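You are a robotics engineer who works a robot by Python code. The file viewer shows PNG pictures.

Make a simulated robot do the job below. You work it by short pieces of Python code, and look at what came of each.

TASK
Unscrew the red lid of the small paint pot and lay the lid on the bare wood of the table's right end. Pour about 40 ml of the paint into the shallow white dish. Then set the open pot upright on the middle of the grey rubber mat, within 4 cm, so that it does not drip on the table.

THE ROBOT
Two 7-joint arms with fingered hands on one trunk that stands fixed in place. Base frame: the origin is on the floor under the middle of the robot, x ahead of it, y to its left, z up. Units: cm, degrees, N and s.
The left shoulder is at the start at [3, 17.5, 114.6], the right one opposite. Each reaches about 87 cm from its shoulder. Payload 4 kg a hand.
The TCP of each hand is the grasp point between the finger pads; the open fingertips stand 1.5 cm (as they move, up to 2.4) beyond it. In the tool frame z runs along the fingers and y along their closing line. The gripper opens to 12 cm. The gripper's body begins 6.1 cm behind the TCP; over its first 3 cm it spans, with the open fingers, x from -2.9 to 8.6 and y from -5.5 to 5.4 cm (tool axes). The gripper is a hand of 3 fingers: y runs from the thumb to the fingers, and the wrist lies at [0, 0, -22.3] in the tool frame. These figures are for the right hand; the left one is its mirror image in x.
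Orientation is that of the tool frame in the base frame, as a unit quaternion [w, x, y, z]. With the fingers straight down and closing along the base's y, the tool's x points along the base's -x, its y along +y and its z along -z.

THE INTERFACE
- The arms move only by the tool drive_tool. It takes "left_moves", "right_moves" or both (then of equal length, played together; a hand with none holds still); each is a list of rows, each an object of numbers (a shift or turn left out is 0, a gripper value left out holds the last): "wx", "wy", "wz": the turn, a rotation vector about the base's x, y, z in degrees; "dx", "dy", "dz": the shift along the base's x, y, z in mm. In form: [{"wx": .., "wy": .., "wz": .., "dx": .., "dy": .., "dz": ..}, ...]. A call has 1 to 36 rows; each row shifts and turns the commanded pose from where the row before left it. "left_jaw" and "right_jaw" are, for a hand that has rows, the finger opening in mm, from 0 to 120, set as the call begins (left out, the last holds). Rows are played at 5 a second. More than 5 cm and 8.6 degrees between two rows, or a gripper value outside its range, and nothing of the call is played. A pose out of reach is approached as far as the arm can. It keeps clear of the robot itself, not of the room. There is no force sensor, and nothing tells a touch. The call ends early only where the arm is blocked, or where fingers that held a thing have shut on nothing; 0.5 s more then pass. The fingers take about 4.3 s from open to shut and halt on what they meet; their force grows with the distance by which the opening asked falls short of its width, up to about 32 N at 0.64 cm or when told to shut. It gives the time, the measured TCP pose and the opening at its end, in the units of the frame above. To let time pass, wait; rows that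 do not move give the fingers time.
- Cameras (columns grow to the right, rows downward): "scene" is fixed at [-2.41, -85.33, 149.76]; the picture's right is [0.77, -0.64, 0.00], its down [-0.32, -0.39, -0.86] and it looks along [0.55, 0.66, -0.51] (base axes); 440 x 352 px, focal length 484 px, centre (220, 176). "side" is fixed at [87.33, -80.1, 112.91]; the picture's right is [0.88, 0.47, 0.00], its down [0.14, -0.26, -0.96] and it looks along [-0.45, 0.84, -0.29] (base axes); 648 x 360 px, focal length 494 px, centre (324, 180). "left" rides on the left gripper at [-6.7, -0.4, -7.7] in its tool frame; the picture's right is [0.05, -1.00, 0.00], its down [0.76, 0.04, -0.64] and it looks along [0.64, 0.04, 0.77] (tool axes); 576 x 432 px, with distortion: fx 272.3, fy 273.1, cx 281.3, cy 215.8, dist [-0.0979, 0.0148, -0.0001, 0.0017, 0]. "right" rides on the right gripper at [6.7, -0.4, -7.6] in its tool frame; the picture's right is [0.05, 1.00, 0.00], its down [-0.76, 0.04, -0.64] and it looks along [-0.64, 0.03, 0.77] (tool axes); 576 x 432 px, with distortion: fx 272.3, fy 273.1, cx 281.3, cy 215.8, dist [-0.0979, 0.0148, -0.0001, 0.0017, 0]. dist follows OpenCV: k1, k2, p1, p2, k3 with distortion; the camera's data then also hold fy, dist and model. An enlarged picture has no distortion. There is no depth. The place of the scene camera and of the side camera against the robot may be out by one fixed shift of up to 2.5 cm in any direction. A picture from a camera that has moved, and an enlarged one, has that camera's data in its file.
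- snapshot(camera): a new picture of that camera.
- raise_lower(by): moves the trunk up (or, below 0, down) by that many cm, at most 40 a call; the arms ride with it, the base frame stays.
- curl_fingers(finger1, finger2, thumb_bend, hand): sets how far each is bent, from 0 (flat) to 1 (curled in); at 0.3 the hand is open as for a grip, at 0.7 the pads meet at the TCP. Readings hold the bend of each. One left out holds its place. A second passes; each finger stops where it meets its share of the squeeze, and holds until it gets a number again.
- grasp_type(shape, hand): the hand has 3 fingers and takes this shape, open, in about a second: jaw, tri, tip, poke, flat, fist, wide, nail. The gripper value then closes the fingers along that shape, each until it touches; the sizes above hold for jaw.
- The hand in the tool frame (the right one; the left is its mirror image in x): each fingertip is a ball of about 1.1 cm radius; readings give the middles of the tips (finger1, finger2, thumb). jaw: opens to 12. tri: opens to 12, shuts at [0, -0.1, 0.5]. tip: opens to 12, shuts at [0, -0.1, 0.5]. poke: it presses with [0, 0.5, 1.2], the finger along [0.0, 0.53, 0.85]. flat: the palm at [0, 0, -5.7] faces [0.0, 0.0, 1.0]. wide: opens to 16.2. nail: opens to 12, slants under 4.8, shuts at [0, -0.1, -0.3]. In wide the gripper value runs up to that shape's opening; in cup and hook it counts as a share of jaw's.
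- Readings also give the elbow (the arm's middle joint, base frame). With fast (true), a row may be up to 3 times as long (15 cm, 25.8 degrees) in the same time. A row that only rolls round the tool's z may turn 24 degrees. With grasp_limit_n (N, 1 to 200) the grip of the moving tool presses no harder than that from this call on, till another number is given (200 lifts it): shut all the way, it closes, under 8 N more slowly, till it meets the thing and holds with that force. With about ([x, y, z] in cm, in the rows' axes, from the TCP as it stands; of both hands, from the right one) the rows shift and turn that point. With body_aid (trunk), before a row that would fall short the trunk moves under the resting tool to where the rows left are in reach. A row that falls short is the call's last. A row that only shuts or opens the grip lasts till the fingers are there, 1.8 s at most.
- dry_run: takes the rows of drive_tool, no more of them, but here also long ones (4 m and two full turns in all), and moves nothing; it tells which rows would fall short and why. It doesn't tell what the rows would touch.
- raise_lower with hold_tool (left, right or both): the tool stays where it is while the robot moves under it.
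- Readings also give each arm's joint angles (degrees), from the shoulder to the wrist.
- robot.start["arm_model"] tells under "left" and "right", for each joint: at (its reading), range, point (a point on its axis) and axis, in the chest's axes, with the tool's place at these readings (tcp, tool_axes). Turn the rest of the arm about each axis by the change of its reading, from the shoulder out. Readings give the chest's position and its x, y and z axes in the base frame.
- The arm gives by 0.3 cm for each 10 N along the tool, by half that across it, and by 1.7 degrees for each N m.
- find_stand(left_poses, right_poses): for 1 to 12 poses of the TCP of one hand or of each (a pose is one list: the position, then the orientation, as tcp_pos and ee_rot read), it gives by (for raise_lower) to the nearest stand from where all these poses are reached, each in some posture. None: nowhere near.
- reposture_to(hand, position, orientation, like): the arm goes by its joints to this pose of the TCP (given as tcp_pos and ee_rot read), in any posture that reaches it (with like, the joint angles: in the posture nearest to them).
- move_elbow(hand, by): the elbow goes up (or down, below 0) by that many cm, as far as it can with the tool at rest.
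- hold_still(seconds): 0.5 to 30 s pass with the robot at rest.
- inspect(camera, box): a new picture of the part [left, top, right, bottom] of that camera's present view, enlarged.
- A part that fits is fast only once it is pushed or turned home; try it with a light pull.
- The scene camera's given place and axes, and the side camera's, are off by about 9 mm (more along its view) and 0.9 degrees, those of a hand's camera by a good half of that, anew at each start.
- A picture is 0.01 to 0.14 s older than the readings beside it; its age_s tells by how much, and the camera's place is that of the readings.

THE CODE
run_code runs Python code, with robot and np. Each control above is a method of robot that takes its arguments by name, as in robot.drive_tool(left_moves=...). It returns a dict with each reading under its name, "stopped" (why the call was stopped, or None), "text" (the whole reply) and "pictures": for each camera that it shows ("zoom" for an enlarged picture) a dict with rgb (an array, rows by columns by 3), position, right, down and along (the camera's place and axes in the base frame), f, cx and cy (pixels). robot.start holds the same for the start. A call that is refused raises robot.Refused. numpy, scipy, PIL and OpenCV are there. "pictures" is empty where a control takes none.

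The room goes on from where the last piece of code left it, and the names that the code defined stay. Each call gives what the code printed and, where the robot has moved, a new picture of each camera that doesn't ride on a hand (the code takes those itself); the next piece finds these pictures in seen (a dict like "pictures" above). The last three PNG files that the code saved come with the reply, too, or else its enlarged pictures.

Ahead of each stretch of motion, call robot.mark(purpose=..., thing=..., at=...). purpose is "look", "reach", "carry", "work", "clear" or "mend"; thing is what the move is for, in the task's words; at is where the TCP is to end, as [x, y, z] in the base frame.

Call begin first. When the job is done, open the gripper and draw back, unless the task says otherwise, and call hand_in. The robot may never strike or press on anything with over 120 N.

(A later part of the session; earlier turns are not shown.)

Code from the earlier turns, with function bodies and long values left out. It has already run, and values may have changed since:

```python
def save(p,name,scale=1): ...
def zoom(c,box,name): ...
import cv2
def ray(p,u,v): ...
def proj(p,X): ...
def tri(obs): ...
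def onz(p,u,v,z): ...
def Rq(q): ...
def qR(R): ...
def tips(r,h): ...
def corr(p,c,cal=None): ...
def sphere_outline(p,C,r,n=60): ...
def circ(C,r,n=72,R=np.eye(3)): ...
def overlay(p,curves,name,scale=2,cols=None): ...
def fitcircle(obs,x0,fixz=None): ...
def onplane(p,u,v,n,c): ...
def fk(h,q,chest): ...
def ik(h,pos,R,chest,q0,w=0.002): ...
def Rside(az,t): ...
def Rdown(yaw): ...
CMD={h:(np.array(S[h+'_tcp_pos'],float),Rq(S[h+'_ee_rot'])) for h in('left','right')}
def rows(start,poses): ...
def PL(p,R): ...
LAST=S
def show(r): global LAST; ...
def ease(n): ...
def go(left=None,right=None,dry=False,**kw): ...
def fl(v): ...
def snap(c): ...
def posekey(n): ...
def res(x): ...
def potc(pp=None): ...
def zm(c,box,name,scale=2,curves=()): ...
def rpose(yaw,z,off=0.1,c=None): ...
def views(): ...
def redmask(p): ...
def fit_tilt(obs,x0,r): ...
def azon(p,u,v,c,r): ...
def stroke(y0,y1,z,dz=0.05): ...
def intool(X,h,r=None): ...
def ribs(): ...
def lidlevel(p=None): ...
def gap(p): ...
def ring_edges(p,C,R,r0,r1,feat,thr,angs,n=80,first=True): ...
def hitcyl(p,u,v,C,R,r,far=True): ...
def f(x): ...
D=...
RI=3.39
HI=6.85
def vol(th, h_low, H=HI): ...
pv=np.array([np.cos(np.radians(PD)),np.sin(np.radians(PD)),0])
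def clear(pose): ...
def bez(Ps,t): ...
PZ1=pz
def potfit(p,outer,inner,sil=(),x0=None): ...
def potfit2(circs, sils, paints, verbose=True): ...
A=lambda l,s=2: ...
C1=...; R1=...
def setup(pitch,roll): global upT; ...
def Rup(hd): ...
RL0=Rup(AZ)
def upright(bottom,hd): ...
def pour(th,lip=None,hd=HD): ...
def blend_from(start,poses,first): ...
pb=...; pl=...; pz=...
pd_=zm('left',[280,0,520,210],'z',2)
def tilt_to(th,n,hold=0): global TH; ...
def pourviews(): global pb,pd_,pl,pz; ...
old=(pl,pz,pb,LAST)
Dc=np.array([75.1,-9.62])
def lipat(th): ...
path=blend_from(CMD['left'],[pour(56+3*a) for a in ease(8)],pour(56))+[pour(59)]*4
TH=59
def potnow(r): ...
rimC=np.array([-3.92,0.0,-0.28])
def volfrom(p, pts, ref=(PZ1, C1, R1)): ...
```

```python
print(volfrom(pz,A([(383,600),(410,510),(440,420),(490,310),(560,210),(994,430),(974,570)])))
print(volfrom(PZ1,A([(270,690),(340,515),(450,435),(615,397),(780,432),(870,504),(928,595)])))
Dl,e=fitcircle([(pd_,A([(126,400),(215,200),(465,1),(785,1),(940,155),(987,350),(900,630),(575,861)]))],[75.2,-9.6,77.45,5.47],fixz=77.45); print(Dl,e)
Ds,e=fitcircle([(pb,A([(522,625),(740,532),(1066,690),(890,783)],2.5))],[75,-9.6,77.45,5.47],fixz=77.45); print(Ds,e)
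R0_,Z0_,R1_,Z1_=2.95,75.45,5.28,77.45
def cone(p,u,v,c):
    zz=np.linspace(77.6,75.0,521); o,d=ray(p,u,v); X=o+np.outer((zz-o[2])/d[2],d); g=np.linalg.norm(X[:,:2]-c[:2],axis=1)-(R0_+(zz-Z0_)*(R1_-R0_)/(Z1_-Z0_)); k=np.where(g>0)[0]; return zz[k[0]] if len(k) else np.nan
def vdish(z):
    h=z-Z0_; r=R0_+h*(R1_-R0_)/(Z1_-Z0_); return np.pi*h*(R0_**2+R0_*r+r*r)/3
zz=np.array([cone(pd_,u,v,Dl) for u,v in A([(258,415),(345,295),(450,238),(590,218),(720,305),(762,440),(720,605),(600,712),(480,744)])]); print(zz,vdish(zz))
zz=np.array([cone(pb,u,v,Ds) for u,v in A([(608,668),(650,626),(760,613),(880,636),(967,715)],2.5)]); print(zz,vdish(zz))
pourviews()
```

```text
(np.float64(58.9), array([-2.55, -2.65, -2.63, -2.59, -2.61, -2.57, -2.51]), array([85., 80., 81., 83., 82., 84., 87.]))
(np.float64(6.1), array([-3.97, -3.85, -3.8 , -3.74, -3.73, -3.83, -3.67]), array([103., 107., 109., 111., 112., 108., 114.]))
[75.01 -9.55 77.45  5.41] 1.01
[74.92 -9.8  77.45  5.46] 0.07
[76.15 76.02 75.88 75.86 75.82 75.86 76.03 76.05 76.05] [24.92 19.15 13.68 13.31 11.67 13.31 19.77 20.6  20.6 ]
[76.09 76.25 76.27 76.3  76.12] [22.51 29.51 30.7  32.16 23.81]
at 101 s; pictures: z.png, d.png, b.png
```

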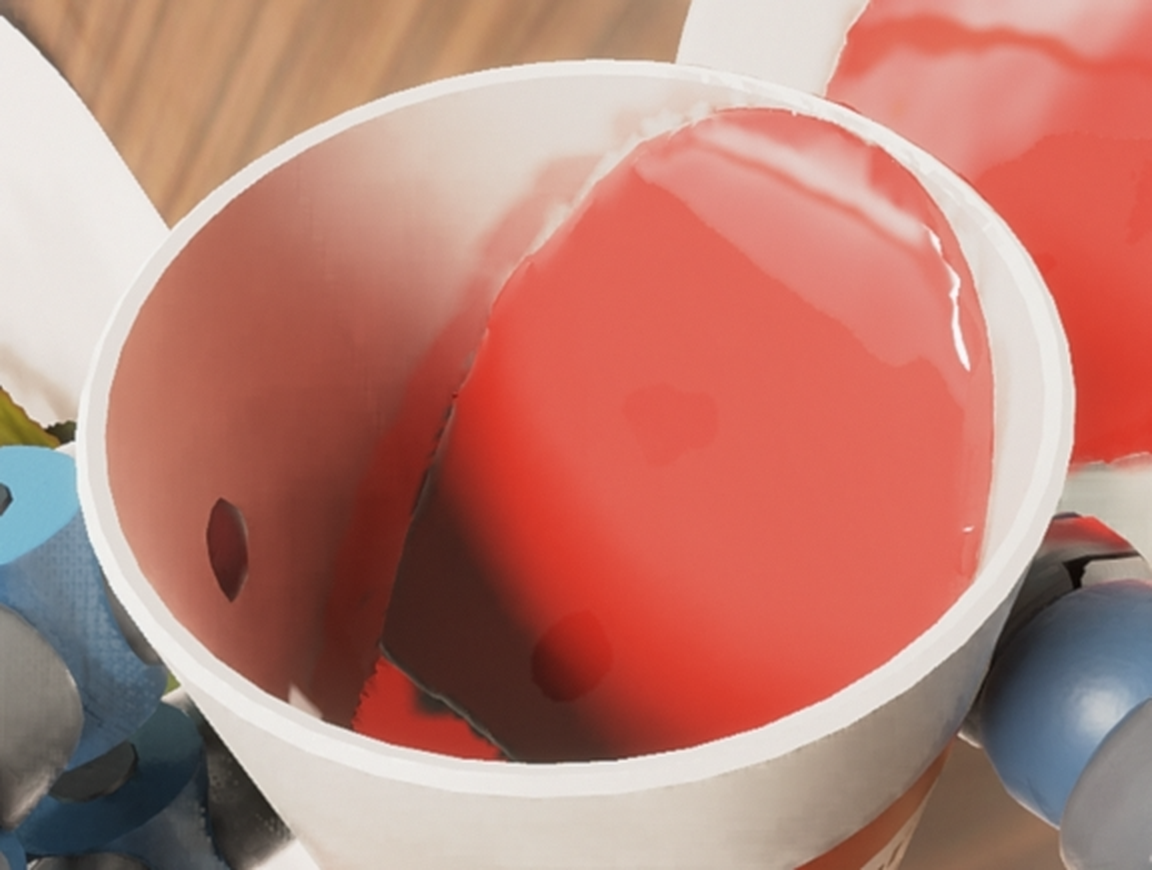

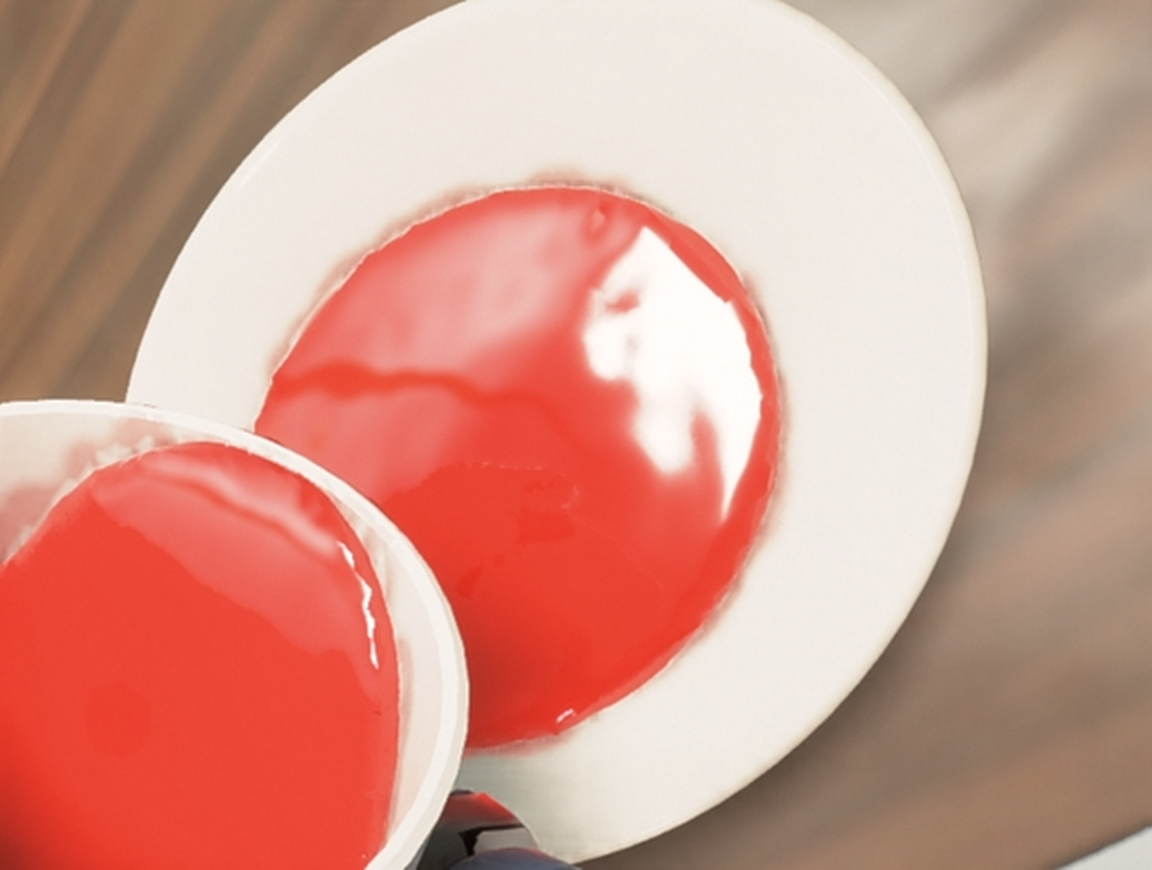

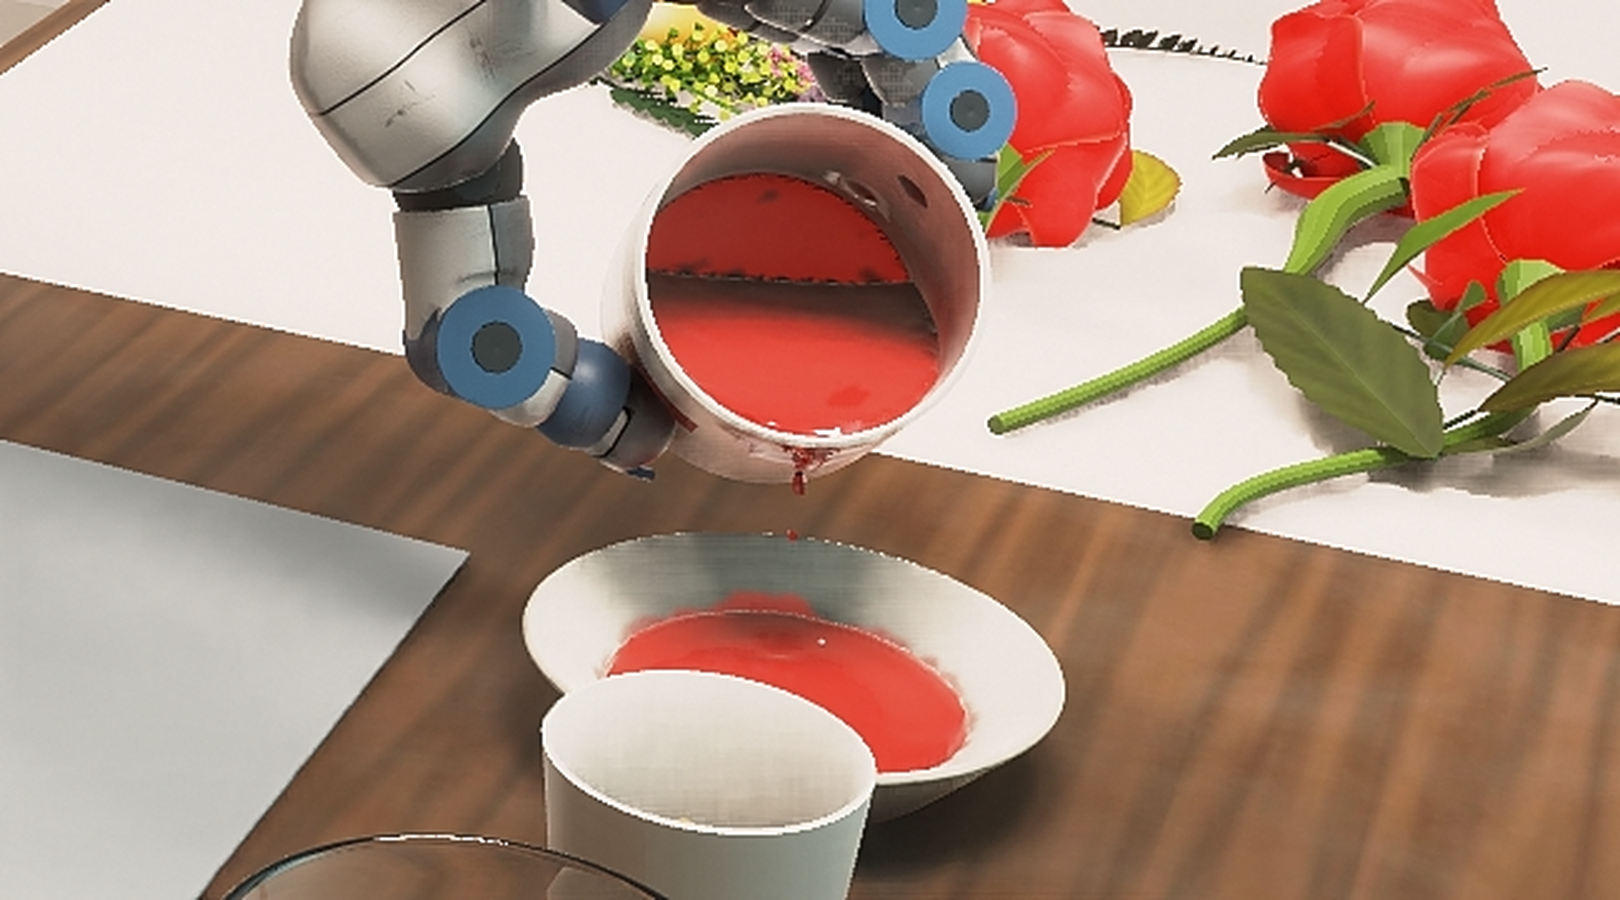

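```python
prev=(pz,pd_,pb)
r=tilt_to(62.3,6,8); pourviews()
def pool(p,c,angs):
    a=np.asarray(p['rgb']).astype(np.float32); F=(a[...,0]-a[...,1])/np.maximum(a[...,0],1); out=[]
    zz=np.linspace(77.2,75.5,171); rr=R0_+(zz-Z0_)*(R1_-R0_)/(Z1_-Z0_)
    for t in np.radians(angs):
        uv=proj(p,np.stack([c[0]+rr*np.cos(t),c[1]+rr*np.sin(t),zz],1)); f=cv2.remap(F,(uv[:,0]-0.5).astype(np.float32)[None],(uv[:,1]-0.5).astype(np.float32)[None],cv2.INTER_LINEAR)[0]
        k=np.where(f>0.38)[0]; out.append(zz[k[0]] if len(k) else np.nan)
    return np.array(out)
print('before',volfrom(prev[0],A([(392,600),(413,510),(447,420),(492,310),(570,210),(993,430),(974,570)])))
zz=pool(prev[1],Dl,np.arange(-200,30,20)); print(zz,np.nanmean(vdish(zz)))
```

```text
t 108.0 stopped None chest [0.05, 0.09, 101.55]
left [72.75, -4.99, 83.68] err [ 0.04 -0.04  0.1 ] [-0.17 -0.15 -0.  ] w 6.31 tips [[-1.59, 4.13, 0.5], [1.53, 4.18, 0.33], [-0.06, -4.42, 0.27]] q [-30.8, 78.3, -18.0, 46.7, -45.1, 40.3, 94.4]
right [52.93, -42.28, 89.0] err [-0.07 -0.08  0.  ] [-0.08  0.24 -0.  ] w 9.08 tips [[1.55, 5.52, 0.46], [-1.47, 5.5, 0.52], [-0.1, -5.65, 0.38]] q [19.4, 38.2, -4.0, 70.4, -17.7, 64.8, -15.8]
before (np.float64(58.9), array([-2.75, -2.7 , -2.72, -2.61, -2.68, -2.59, -2.51]), array([76., 78., 77., 82., 79., 83., 87.]))
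[76.12 76.04 76.01 76.02 76.02 76.03 76.06 76.08 76.09 76.11 76.1  76.13] 21.356473761461377
at 109 s; pictures: scene, side, z.png, d.png, b.png
```

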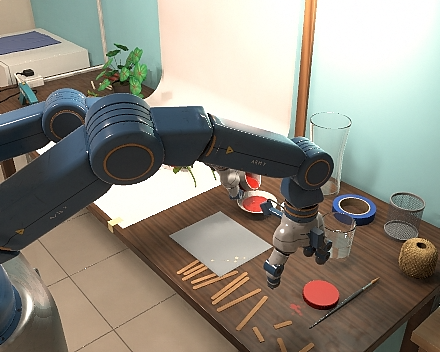

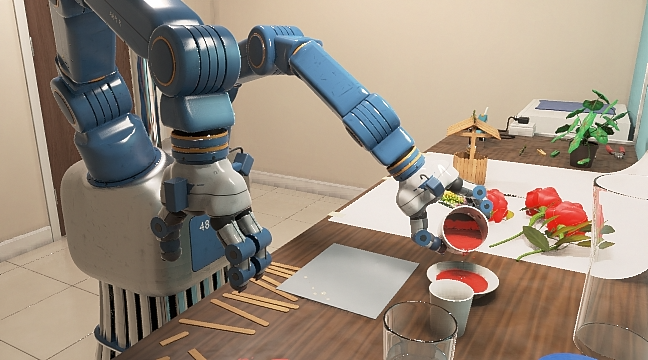

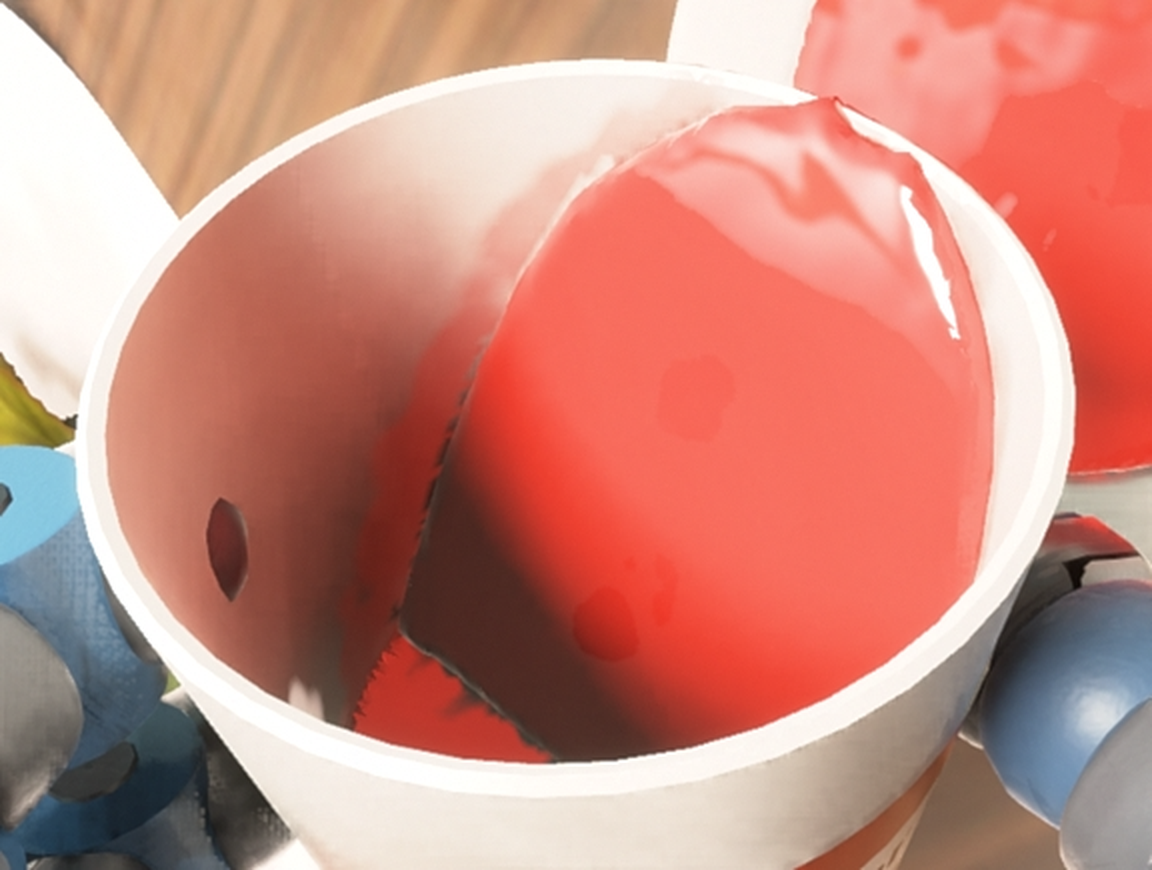

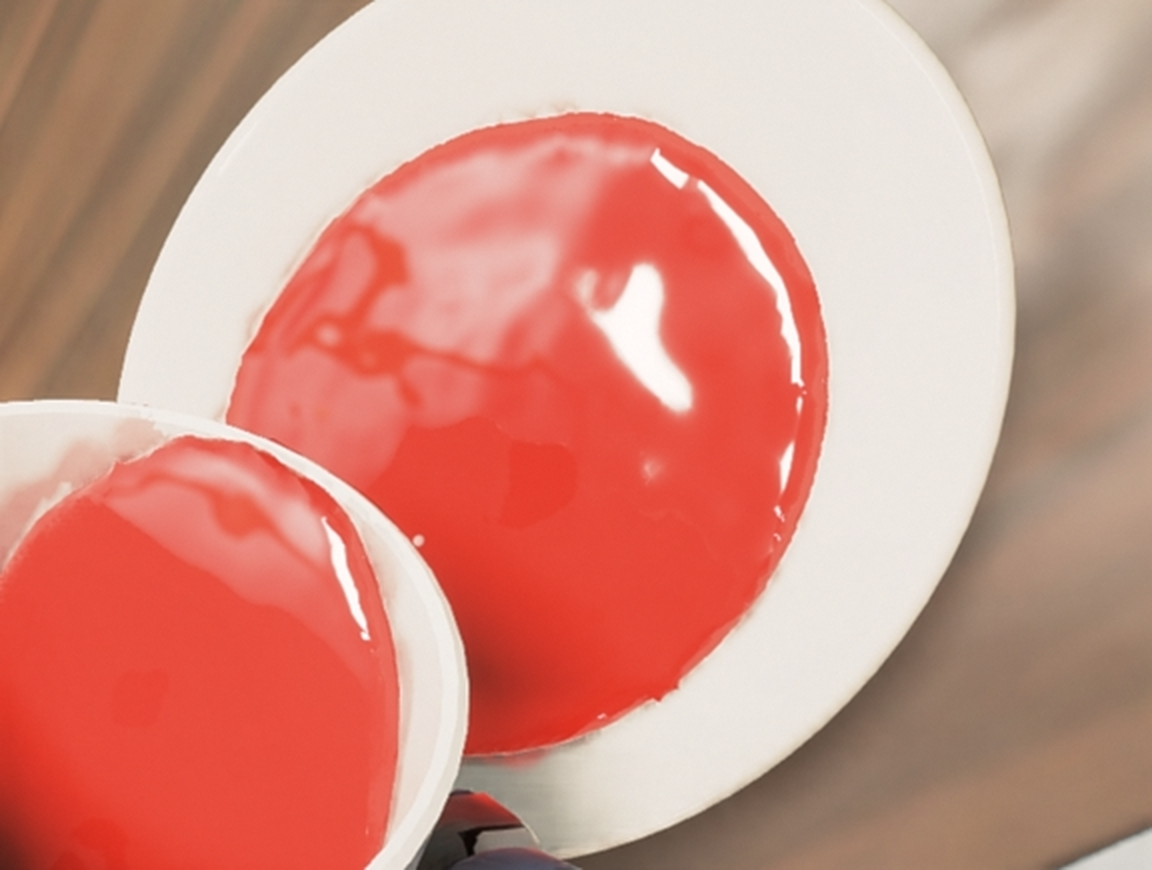

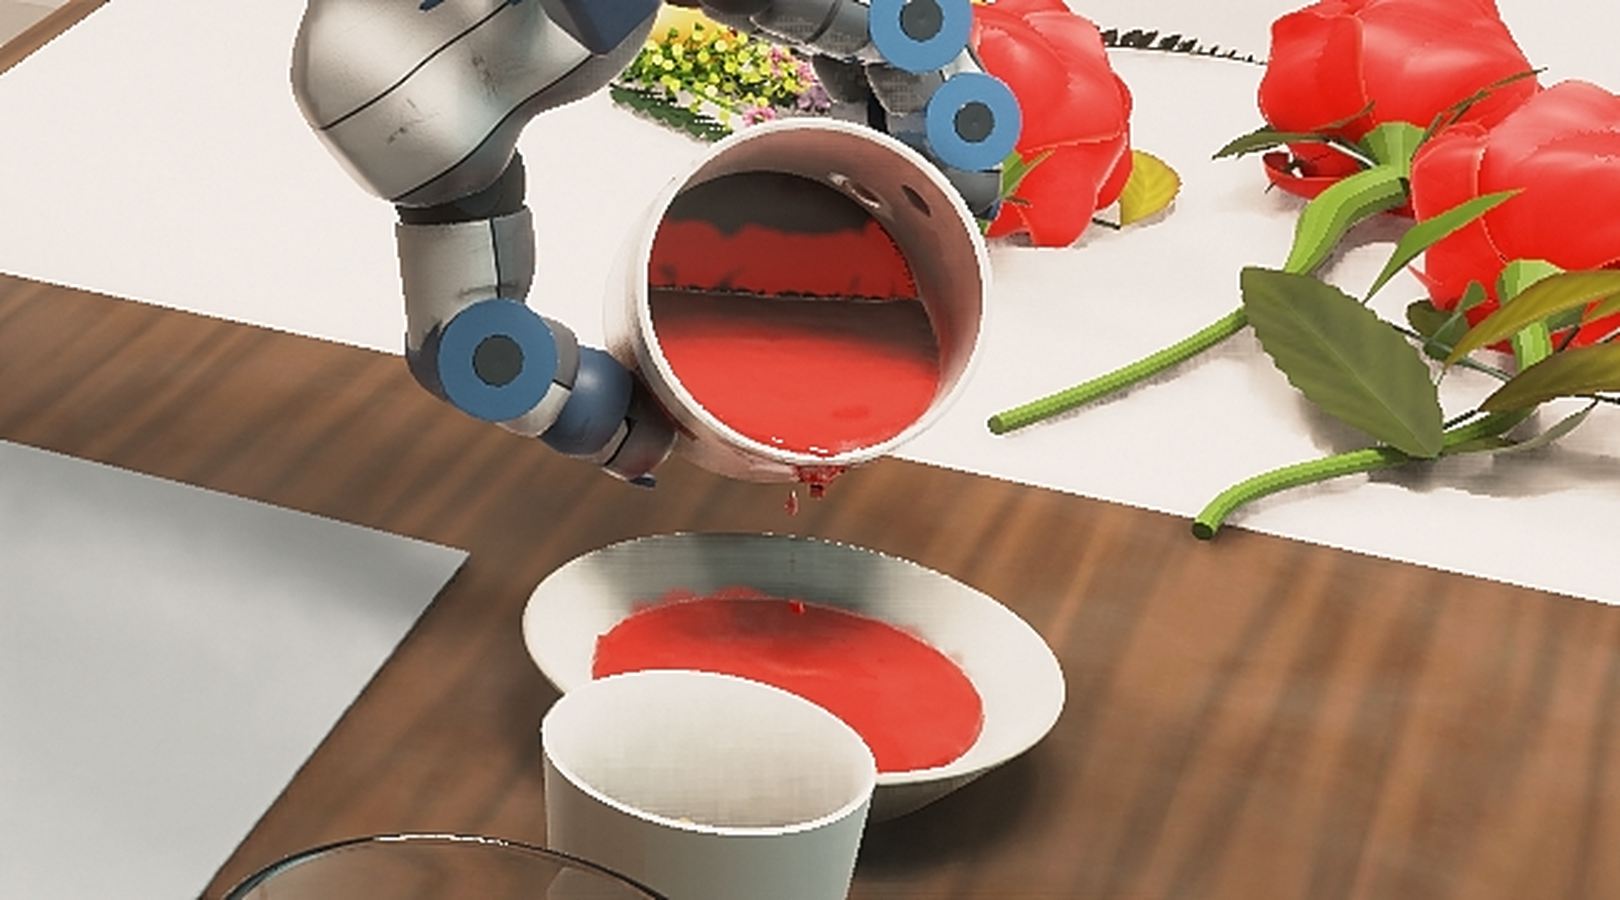

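```python
prev2=(pz,pd_,pb); pourviews()
print('t109 pot',volfrom(prev2[0],A([(406,600),(430,510),(458,420),(503,320),(570,208),(993,430),(974,570)])))
Dl2,e=fitcircle([(prev2[1],A([(117,400),(200,190),(372,1),(884,1),(985,160),(1016,300),(930,600),(578,858)]))],[75.2,-9.6,77.45,5.47],fixz=77.45); print(Dl2,e)
for p in(prev2[1],pd_):
    zz=pool(p,Dl2,np.arange(-200,30,20)); print(zz,np.nanmean(vdish(zz)))
def sh(p,c):
    q=dict(p); q['position']=p['position']-np.array([c[0],c[1],0]); return q
print('pool109',fitcircle([(sh(prev2[1],Dl2),A([(226,422),(275,305),(370,187),(480,128),(600,112),(730,170),(829,370),(775,575),(660,700),(490,755)])),(sh(prev2[2],Ds),A([(593,660),(640,613),(740,597),(880,622),(984,712),(940,765)],2.5))],[0.1,0.1,76.3,3.9]))
print('pool101',fitcircle([(sh(prev[1],Dl),A([(254,430),(310,320),(410,230),(550,185),(700,230),(778,410),(730,590),(590,715),(480,748)])),(sh(prev[2],Ds),A([(608,668),(650,625),(750,611),(880,635),(968,715)],2.5))],[0.1,0.1,76.3,3.9]))
```

```text
t109 pot (np.float64(62.1), array([-2.72, -2.75, -2.7 , -2.69, -2.67, -2.61, -2.47]), array([70., 68., 70., 71., 72., 75., 81.]))
[74.89 -9.64 77.45  5.39] 1.2
[76.29 76.32 76.27 76.26 76.28 76.3  76.31 76.34 76.35 76.36 76.33 76.38] 32.70694104221474
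[76.29 76.34 76.27 76.27 76.28 76.31 76.05 76.34 76.36 76.37 76.44 76.4 ] 32.526380411889235
pool109 (array([-0.02, -0.02, 76.62,  3.92]), 0.99)
pool101 (array([-0.03, -0.04, 76.48,  3.62]), 0.92)
at 113 s; pictures: z.png, d.png, b.png
```

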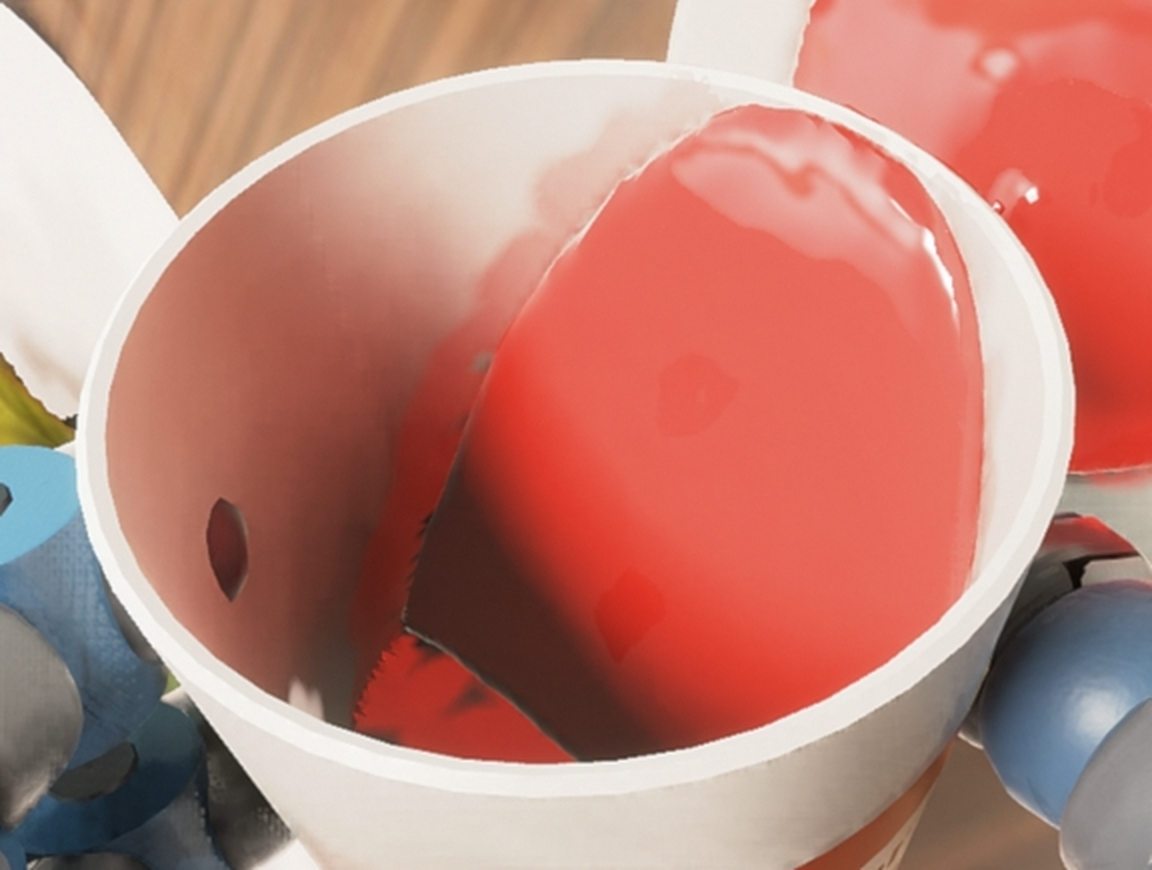

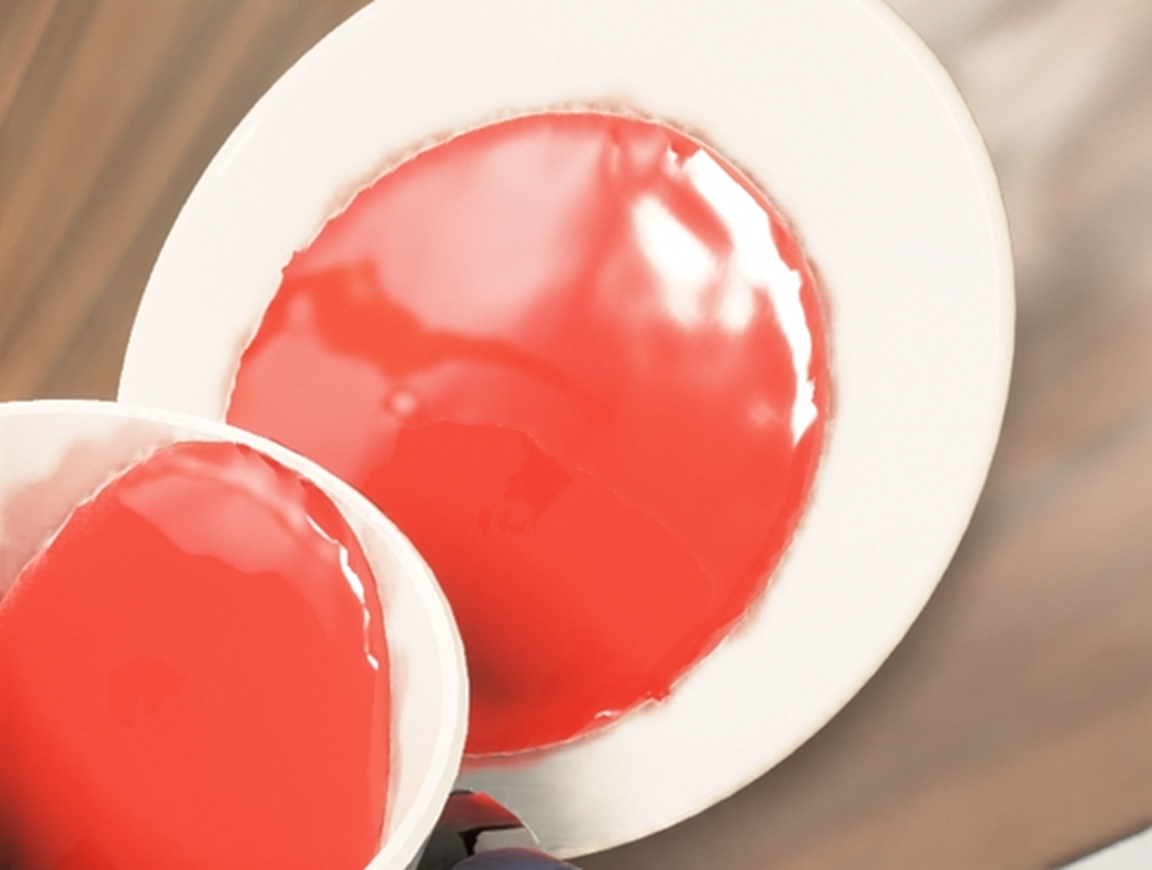

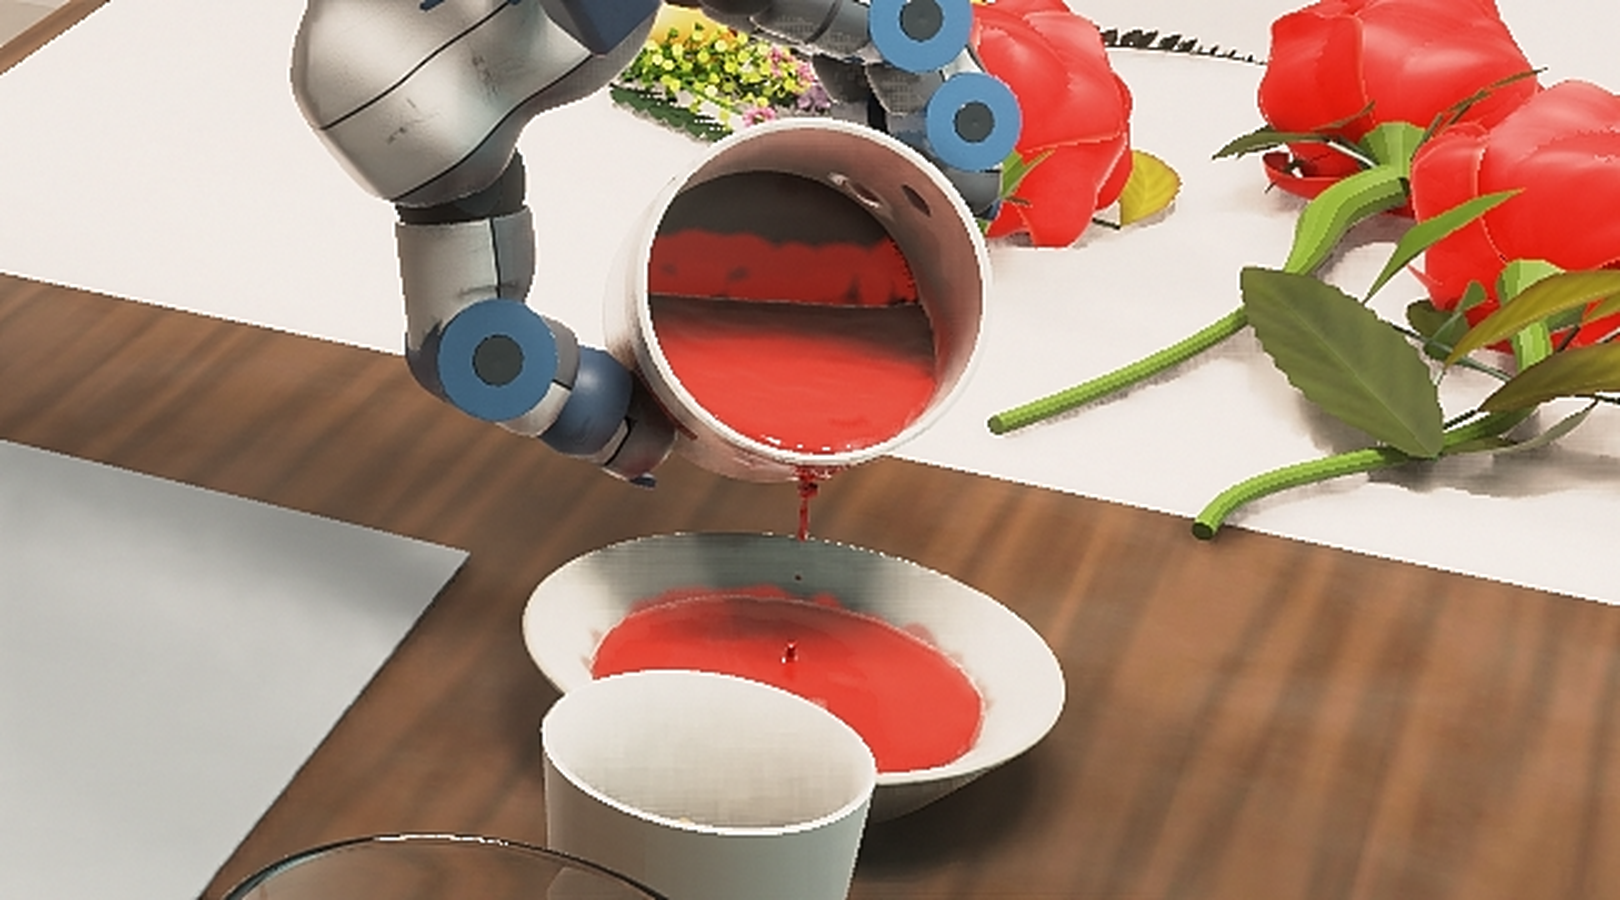

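```python
ths=[60,55.5,50,44.5,40,36.5,34,32,30.5,29,27.5,26,24,21.5,18.5,15,11.5,8,5,2.5,0.8,0]
r=go(left=[pour(t) for t in ths]); TH=0
prev3=(pz,pd_,pb)
pl=corr(snap('left'),'left'); overlay(pl,[],'left_o.png',2)
pz=zm('left',[140,75,400,270],'z',2)
pb=zm('side',[400,190,530,310],'b',2.5)
print('t113 pot',volfrom(prev3[0],A([(409,600),(433,510),(468,420),(516,320),(604,208),(983,430),(970,570)])))
p=prev3[0]; B0=np.array([PZ1['right'],PZ1['down'],PZ1['along']]).T; B=np.array([p['right'],p['down'],p['along']]).T; T=B@B0.T
print('floor',[hitcyl(p,u,v,p['position']+T@(C1-PZ1['position']),T@R1,3.37)[2].round(2) for u,v in A([(404,630),(375,675),(354,722)])])
```

```text
t 121.5 stopped None chest [0.05, 0.09, 101.5]
left [72.83, -4.98, 82.33] err [ 0.12 -0.03 -0.  ] [-0.15 -0.1   0.18] w 6.31 tips [[-1.59, 4.13, 0.5], [1.53, 4.18, 0.33], [-0.06, -4.42, 0.27]] q [-35.0, 78.7, -41.9, 79.8, -17.2, -41.7, 124.4]
right [52.97, -42.29, 89.02] err [-0.03 -0.09  0.02] [-0.08  0.24 -0.  ] w 9.08 tips [[1.55, 5.52, 0.46], [-1.47, 5.5, 0.52], [-0.1, -5.65, 0.38]] q [19.4, 38.3, -4.0, 70.1, -17.7, 64.9, -15.8]
t113 pot (np.float64(62.1), array([-2.79, -2.8 , -2.83, -2.82, -2.88, -2.8 , -2.64]), array([67., 66., 65., 65., 62., 66., 74.]))
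floor [np.float64(-7.02), np.float64(-7.12), np.float64(-7.15)]
at 122 s; pictures: scene, side, left_o.png, z.png, b.png
```

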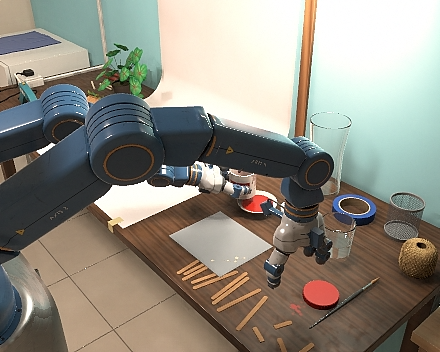

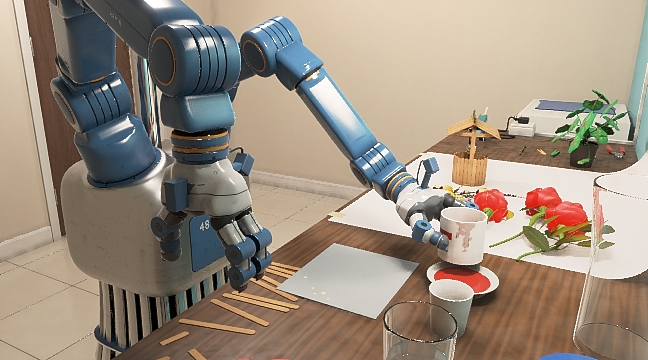

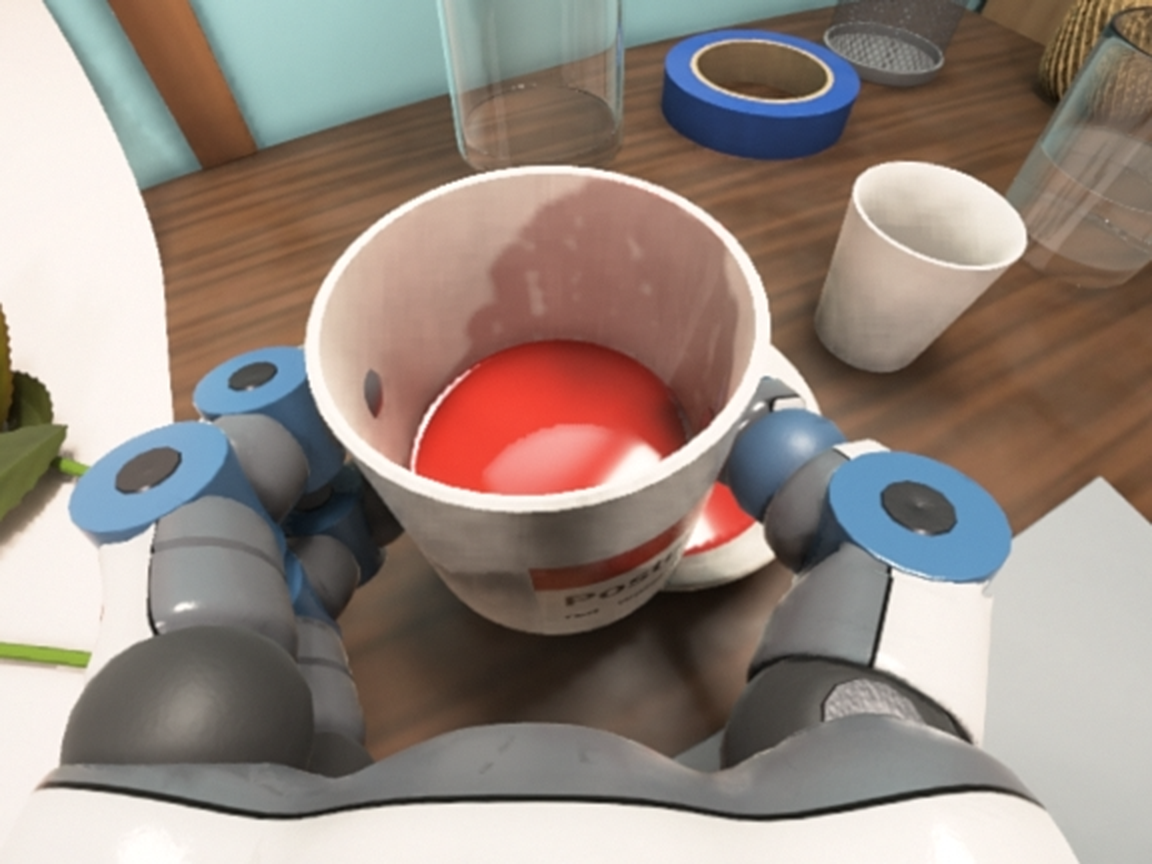

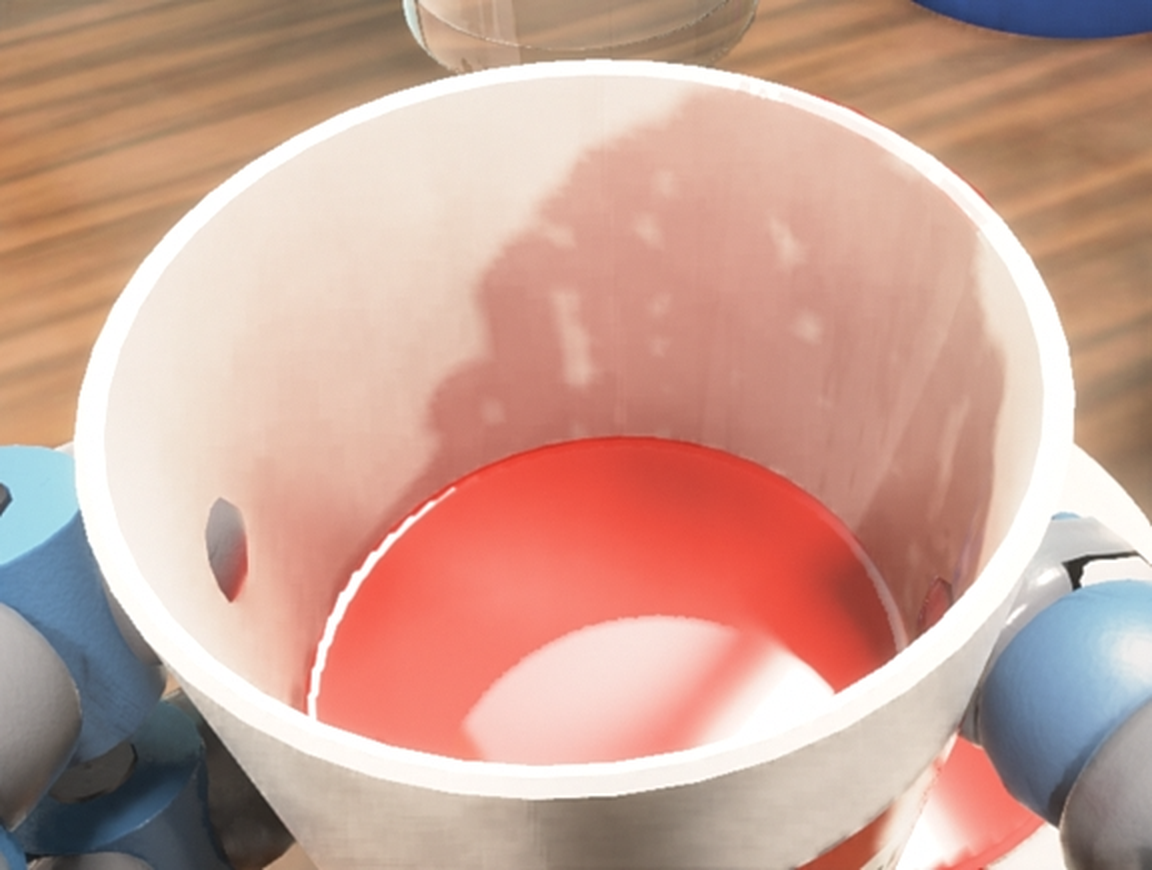

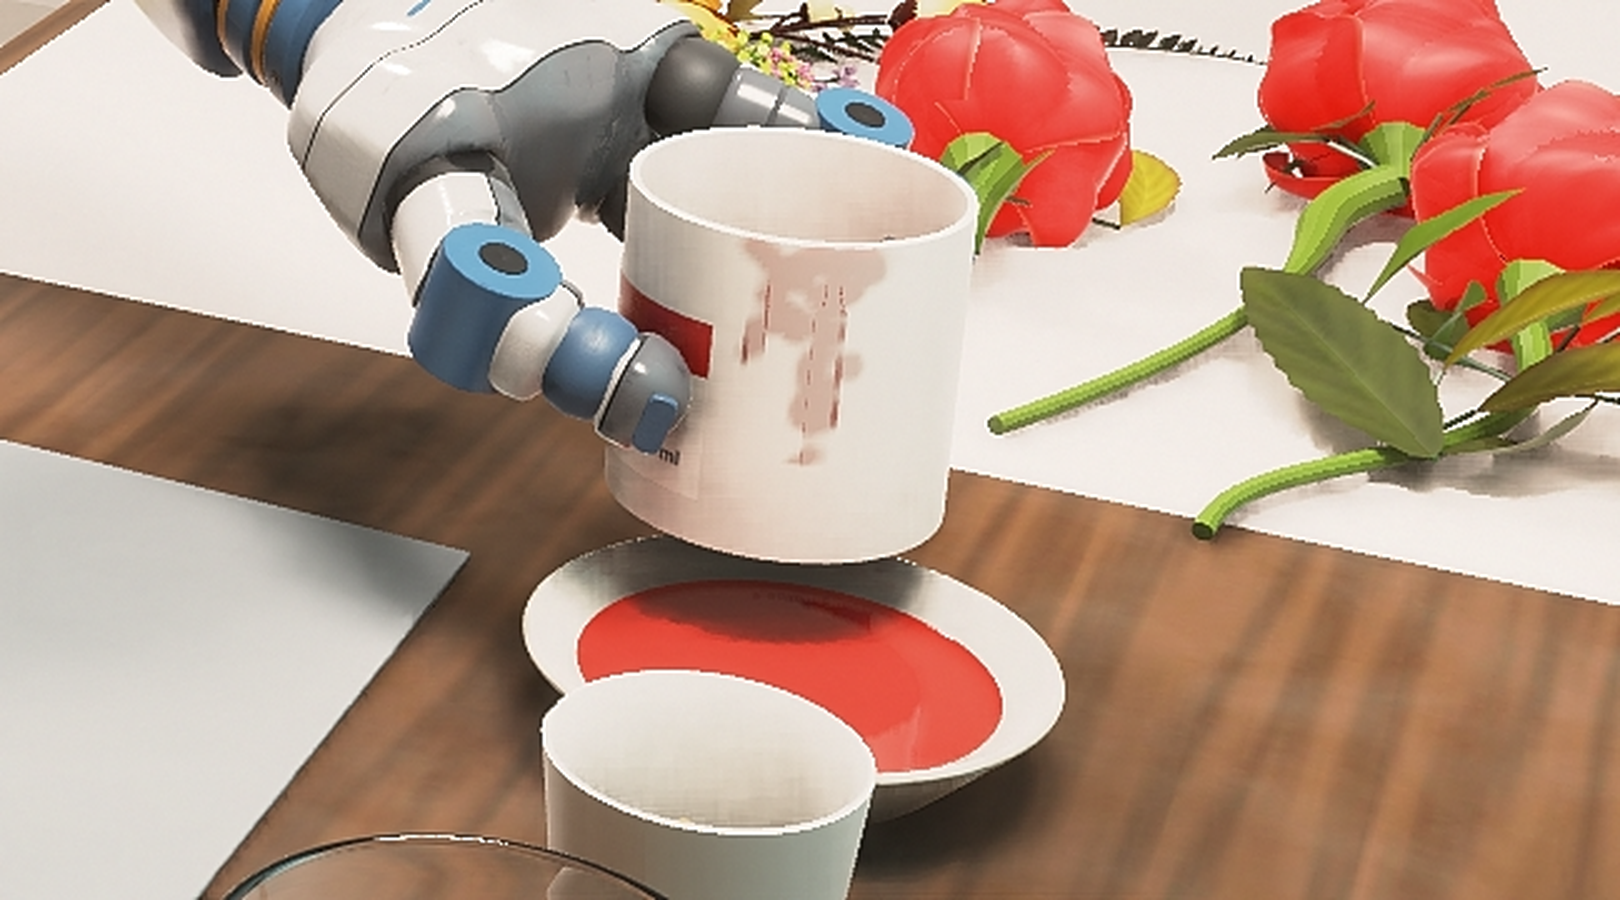

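```python
C3,R3=potfit2([(pz,A([(75,450),(610,60),(1075,410),(540,799),(165,665),(1005,617),(460,74),(715,69)]),3.6,0),(pz,A([(104,445),(610,75),(1043,410),(540,765),(306,714),(906,646)]),3.37,0),
 (pb,A([(629,170),(790,126),(978,203),(810,249)],2.5),3.6,0),(pb,A([(805,564)],2.5),3.6,7.03),(pl,A([(555,634)]),3.6,7.0)],
 [(pz,A([(313,869),(297,843)])),(pb,A([(605,470),(945,505)],2.5))],[(pz,A([(305,710),(340,592),(450,487),(620,436),(750,460),(850,530),(906,646)]))])
print(volfrom(pz,A([(305,710),(340,592),(450,487),(620,436),(750,460),(850,530),(906,646)])))
for z in(76.4,76.5,76.6,76.7,76.8):
    print(fitcircle([(sh(pb,Ds),A([(576,652),(620,600),(740,580),(880,604),(1003,703),(930,768)],2.5))],[0.1,0.1,z,4.2],fixz=z))
pb2=zm('side',[400,190,530,310],'b',2.5)
pa=zm('scene',[215,170,295,234],'a',3)
```

```text
rim [73.45 -5.33 86.02] in tool [-3.73 -0.15 -0.49] pitch for upright 18.4 roll -0.6 tilt 0.8 toward 64 level -4.86 V 71.9 off [-0.02 -0.06 -0.05] res 3.98
(np.float64(0.8), array([-5.32, -5.11, -5.  , -4.77, -4.67, -4.63, -4.75]), array([55., 63., 67., 75., 79., 80., 76.]))
(array([-0.19,  0.91, 76.4 ,  4.34]), 0.19)
(array([-0.15,  0.72, 76.5 ,  4.33]), 0.19)
(array([-0.11,  0.53, 76.6 ,  4.32]), 0.19)
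(array([-0.07,  0.33, 76.7 ,  4.31]), 0.19)
(array([-0.04,  0.14, 76.8 ,  4.29]), 0.19)
at 122 s; pictures: b.png, a.png
```

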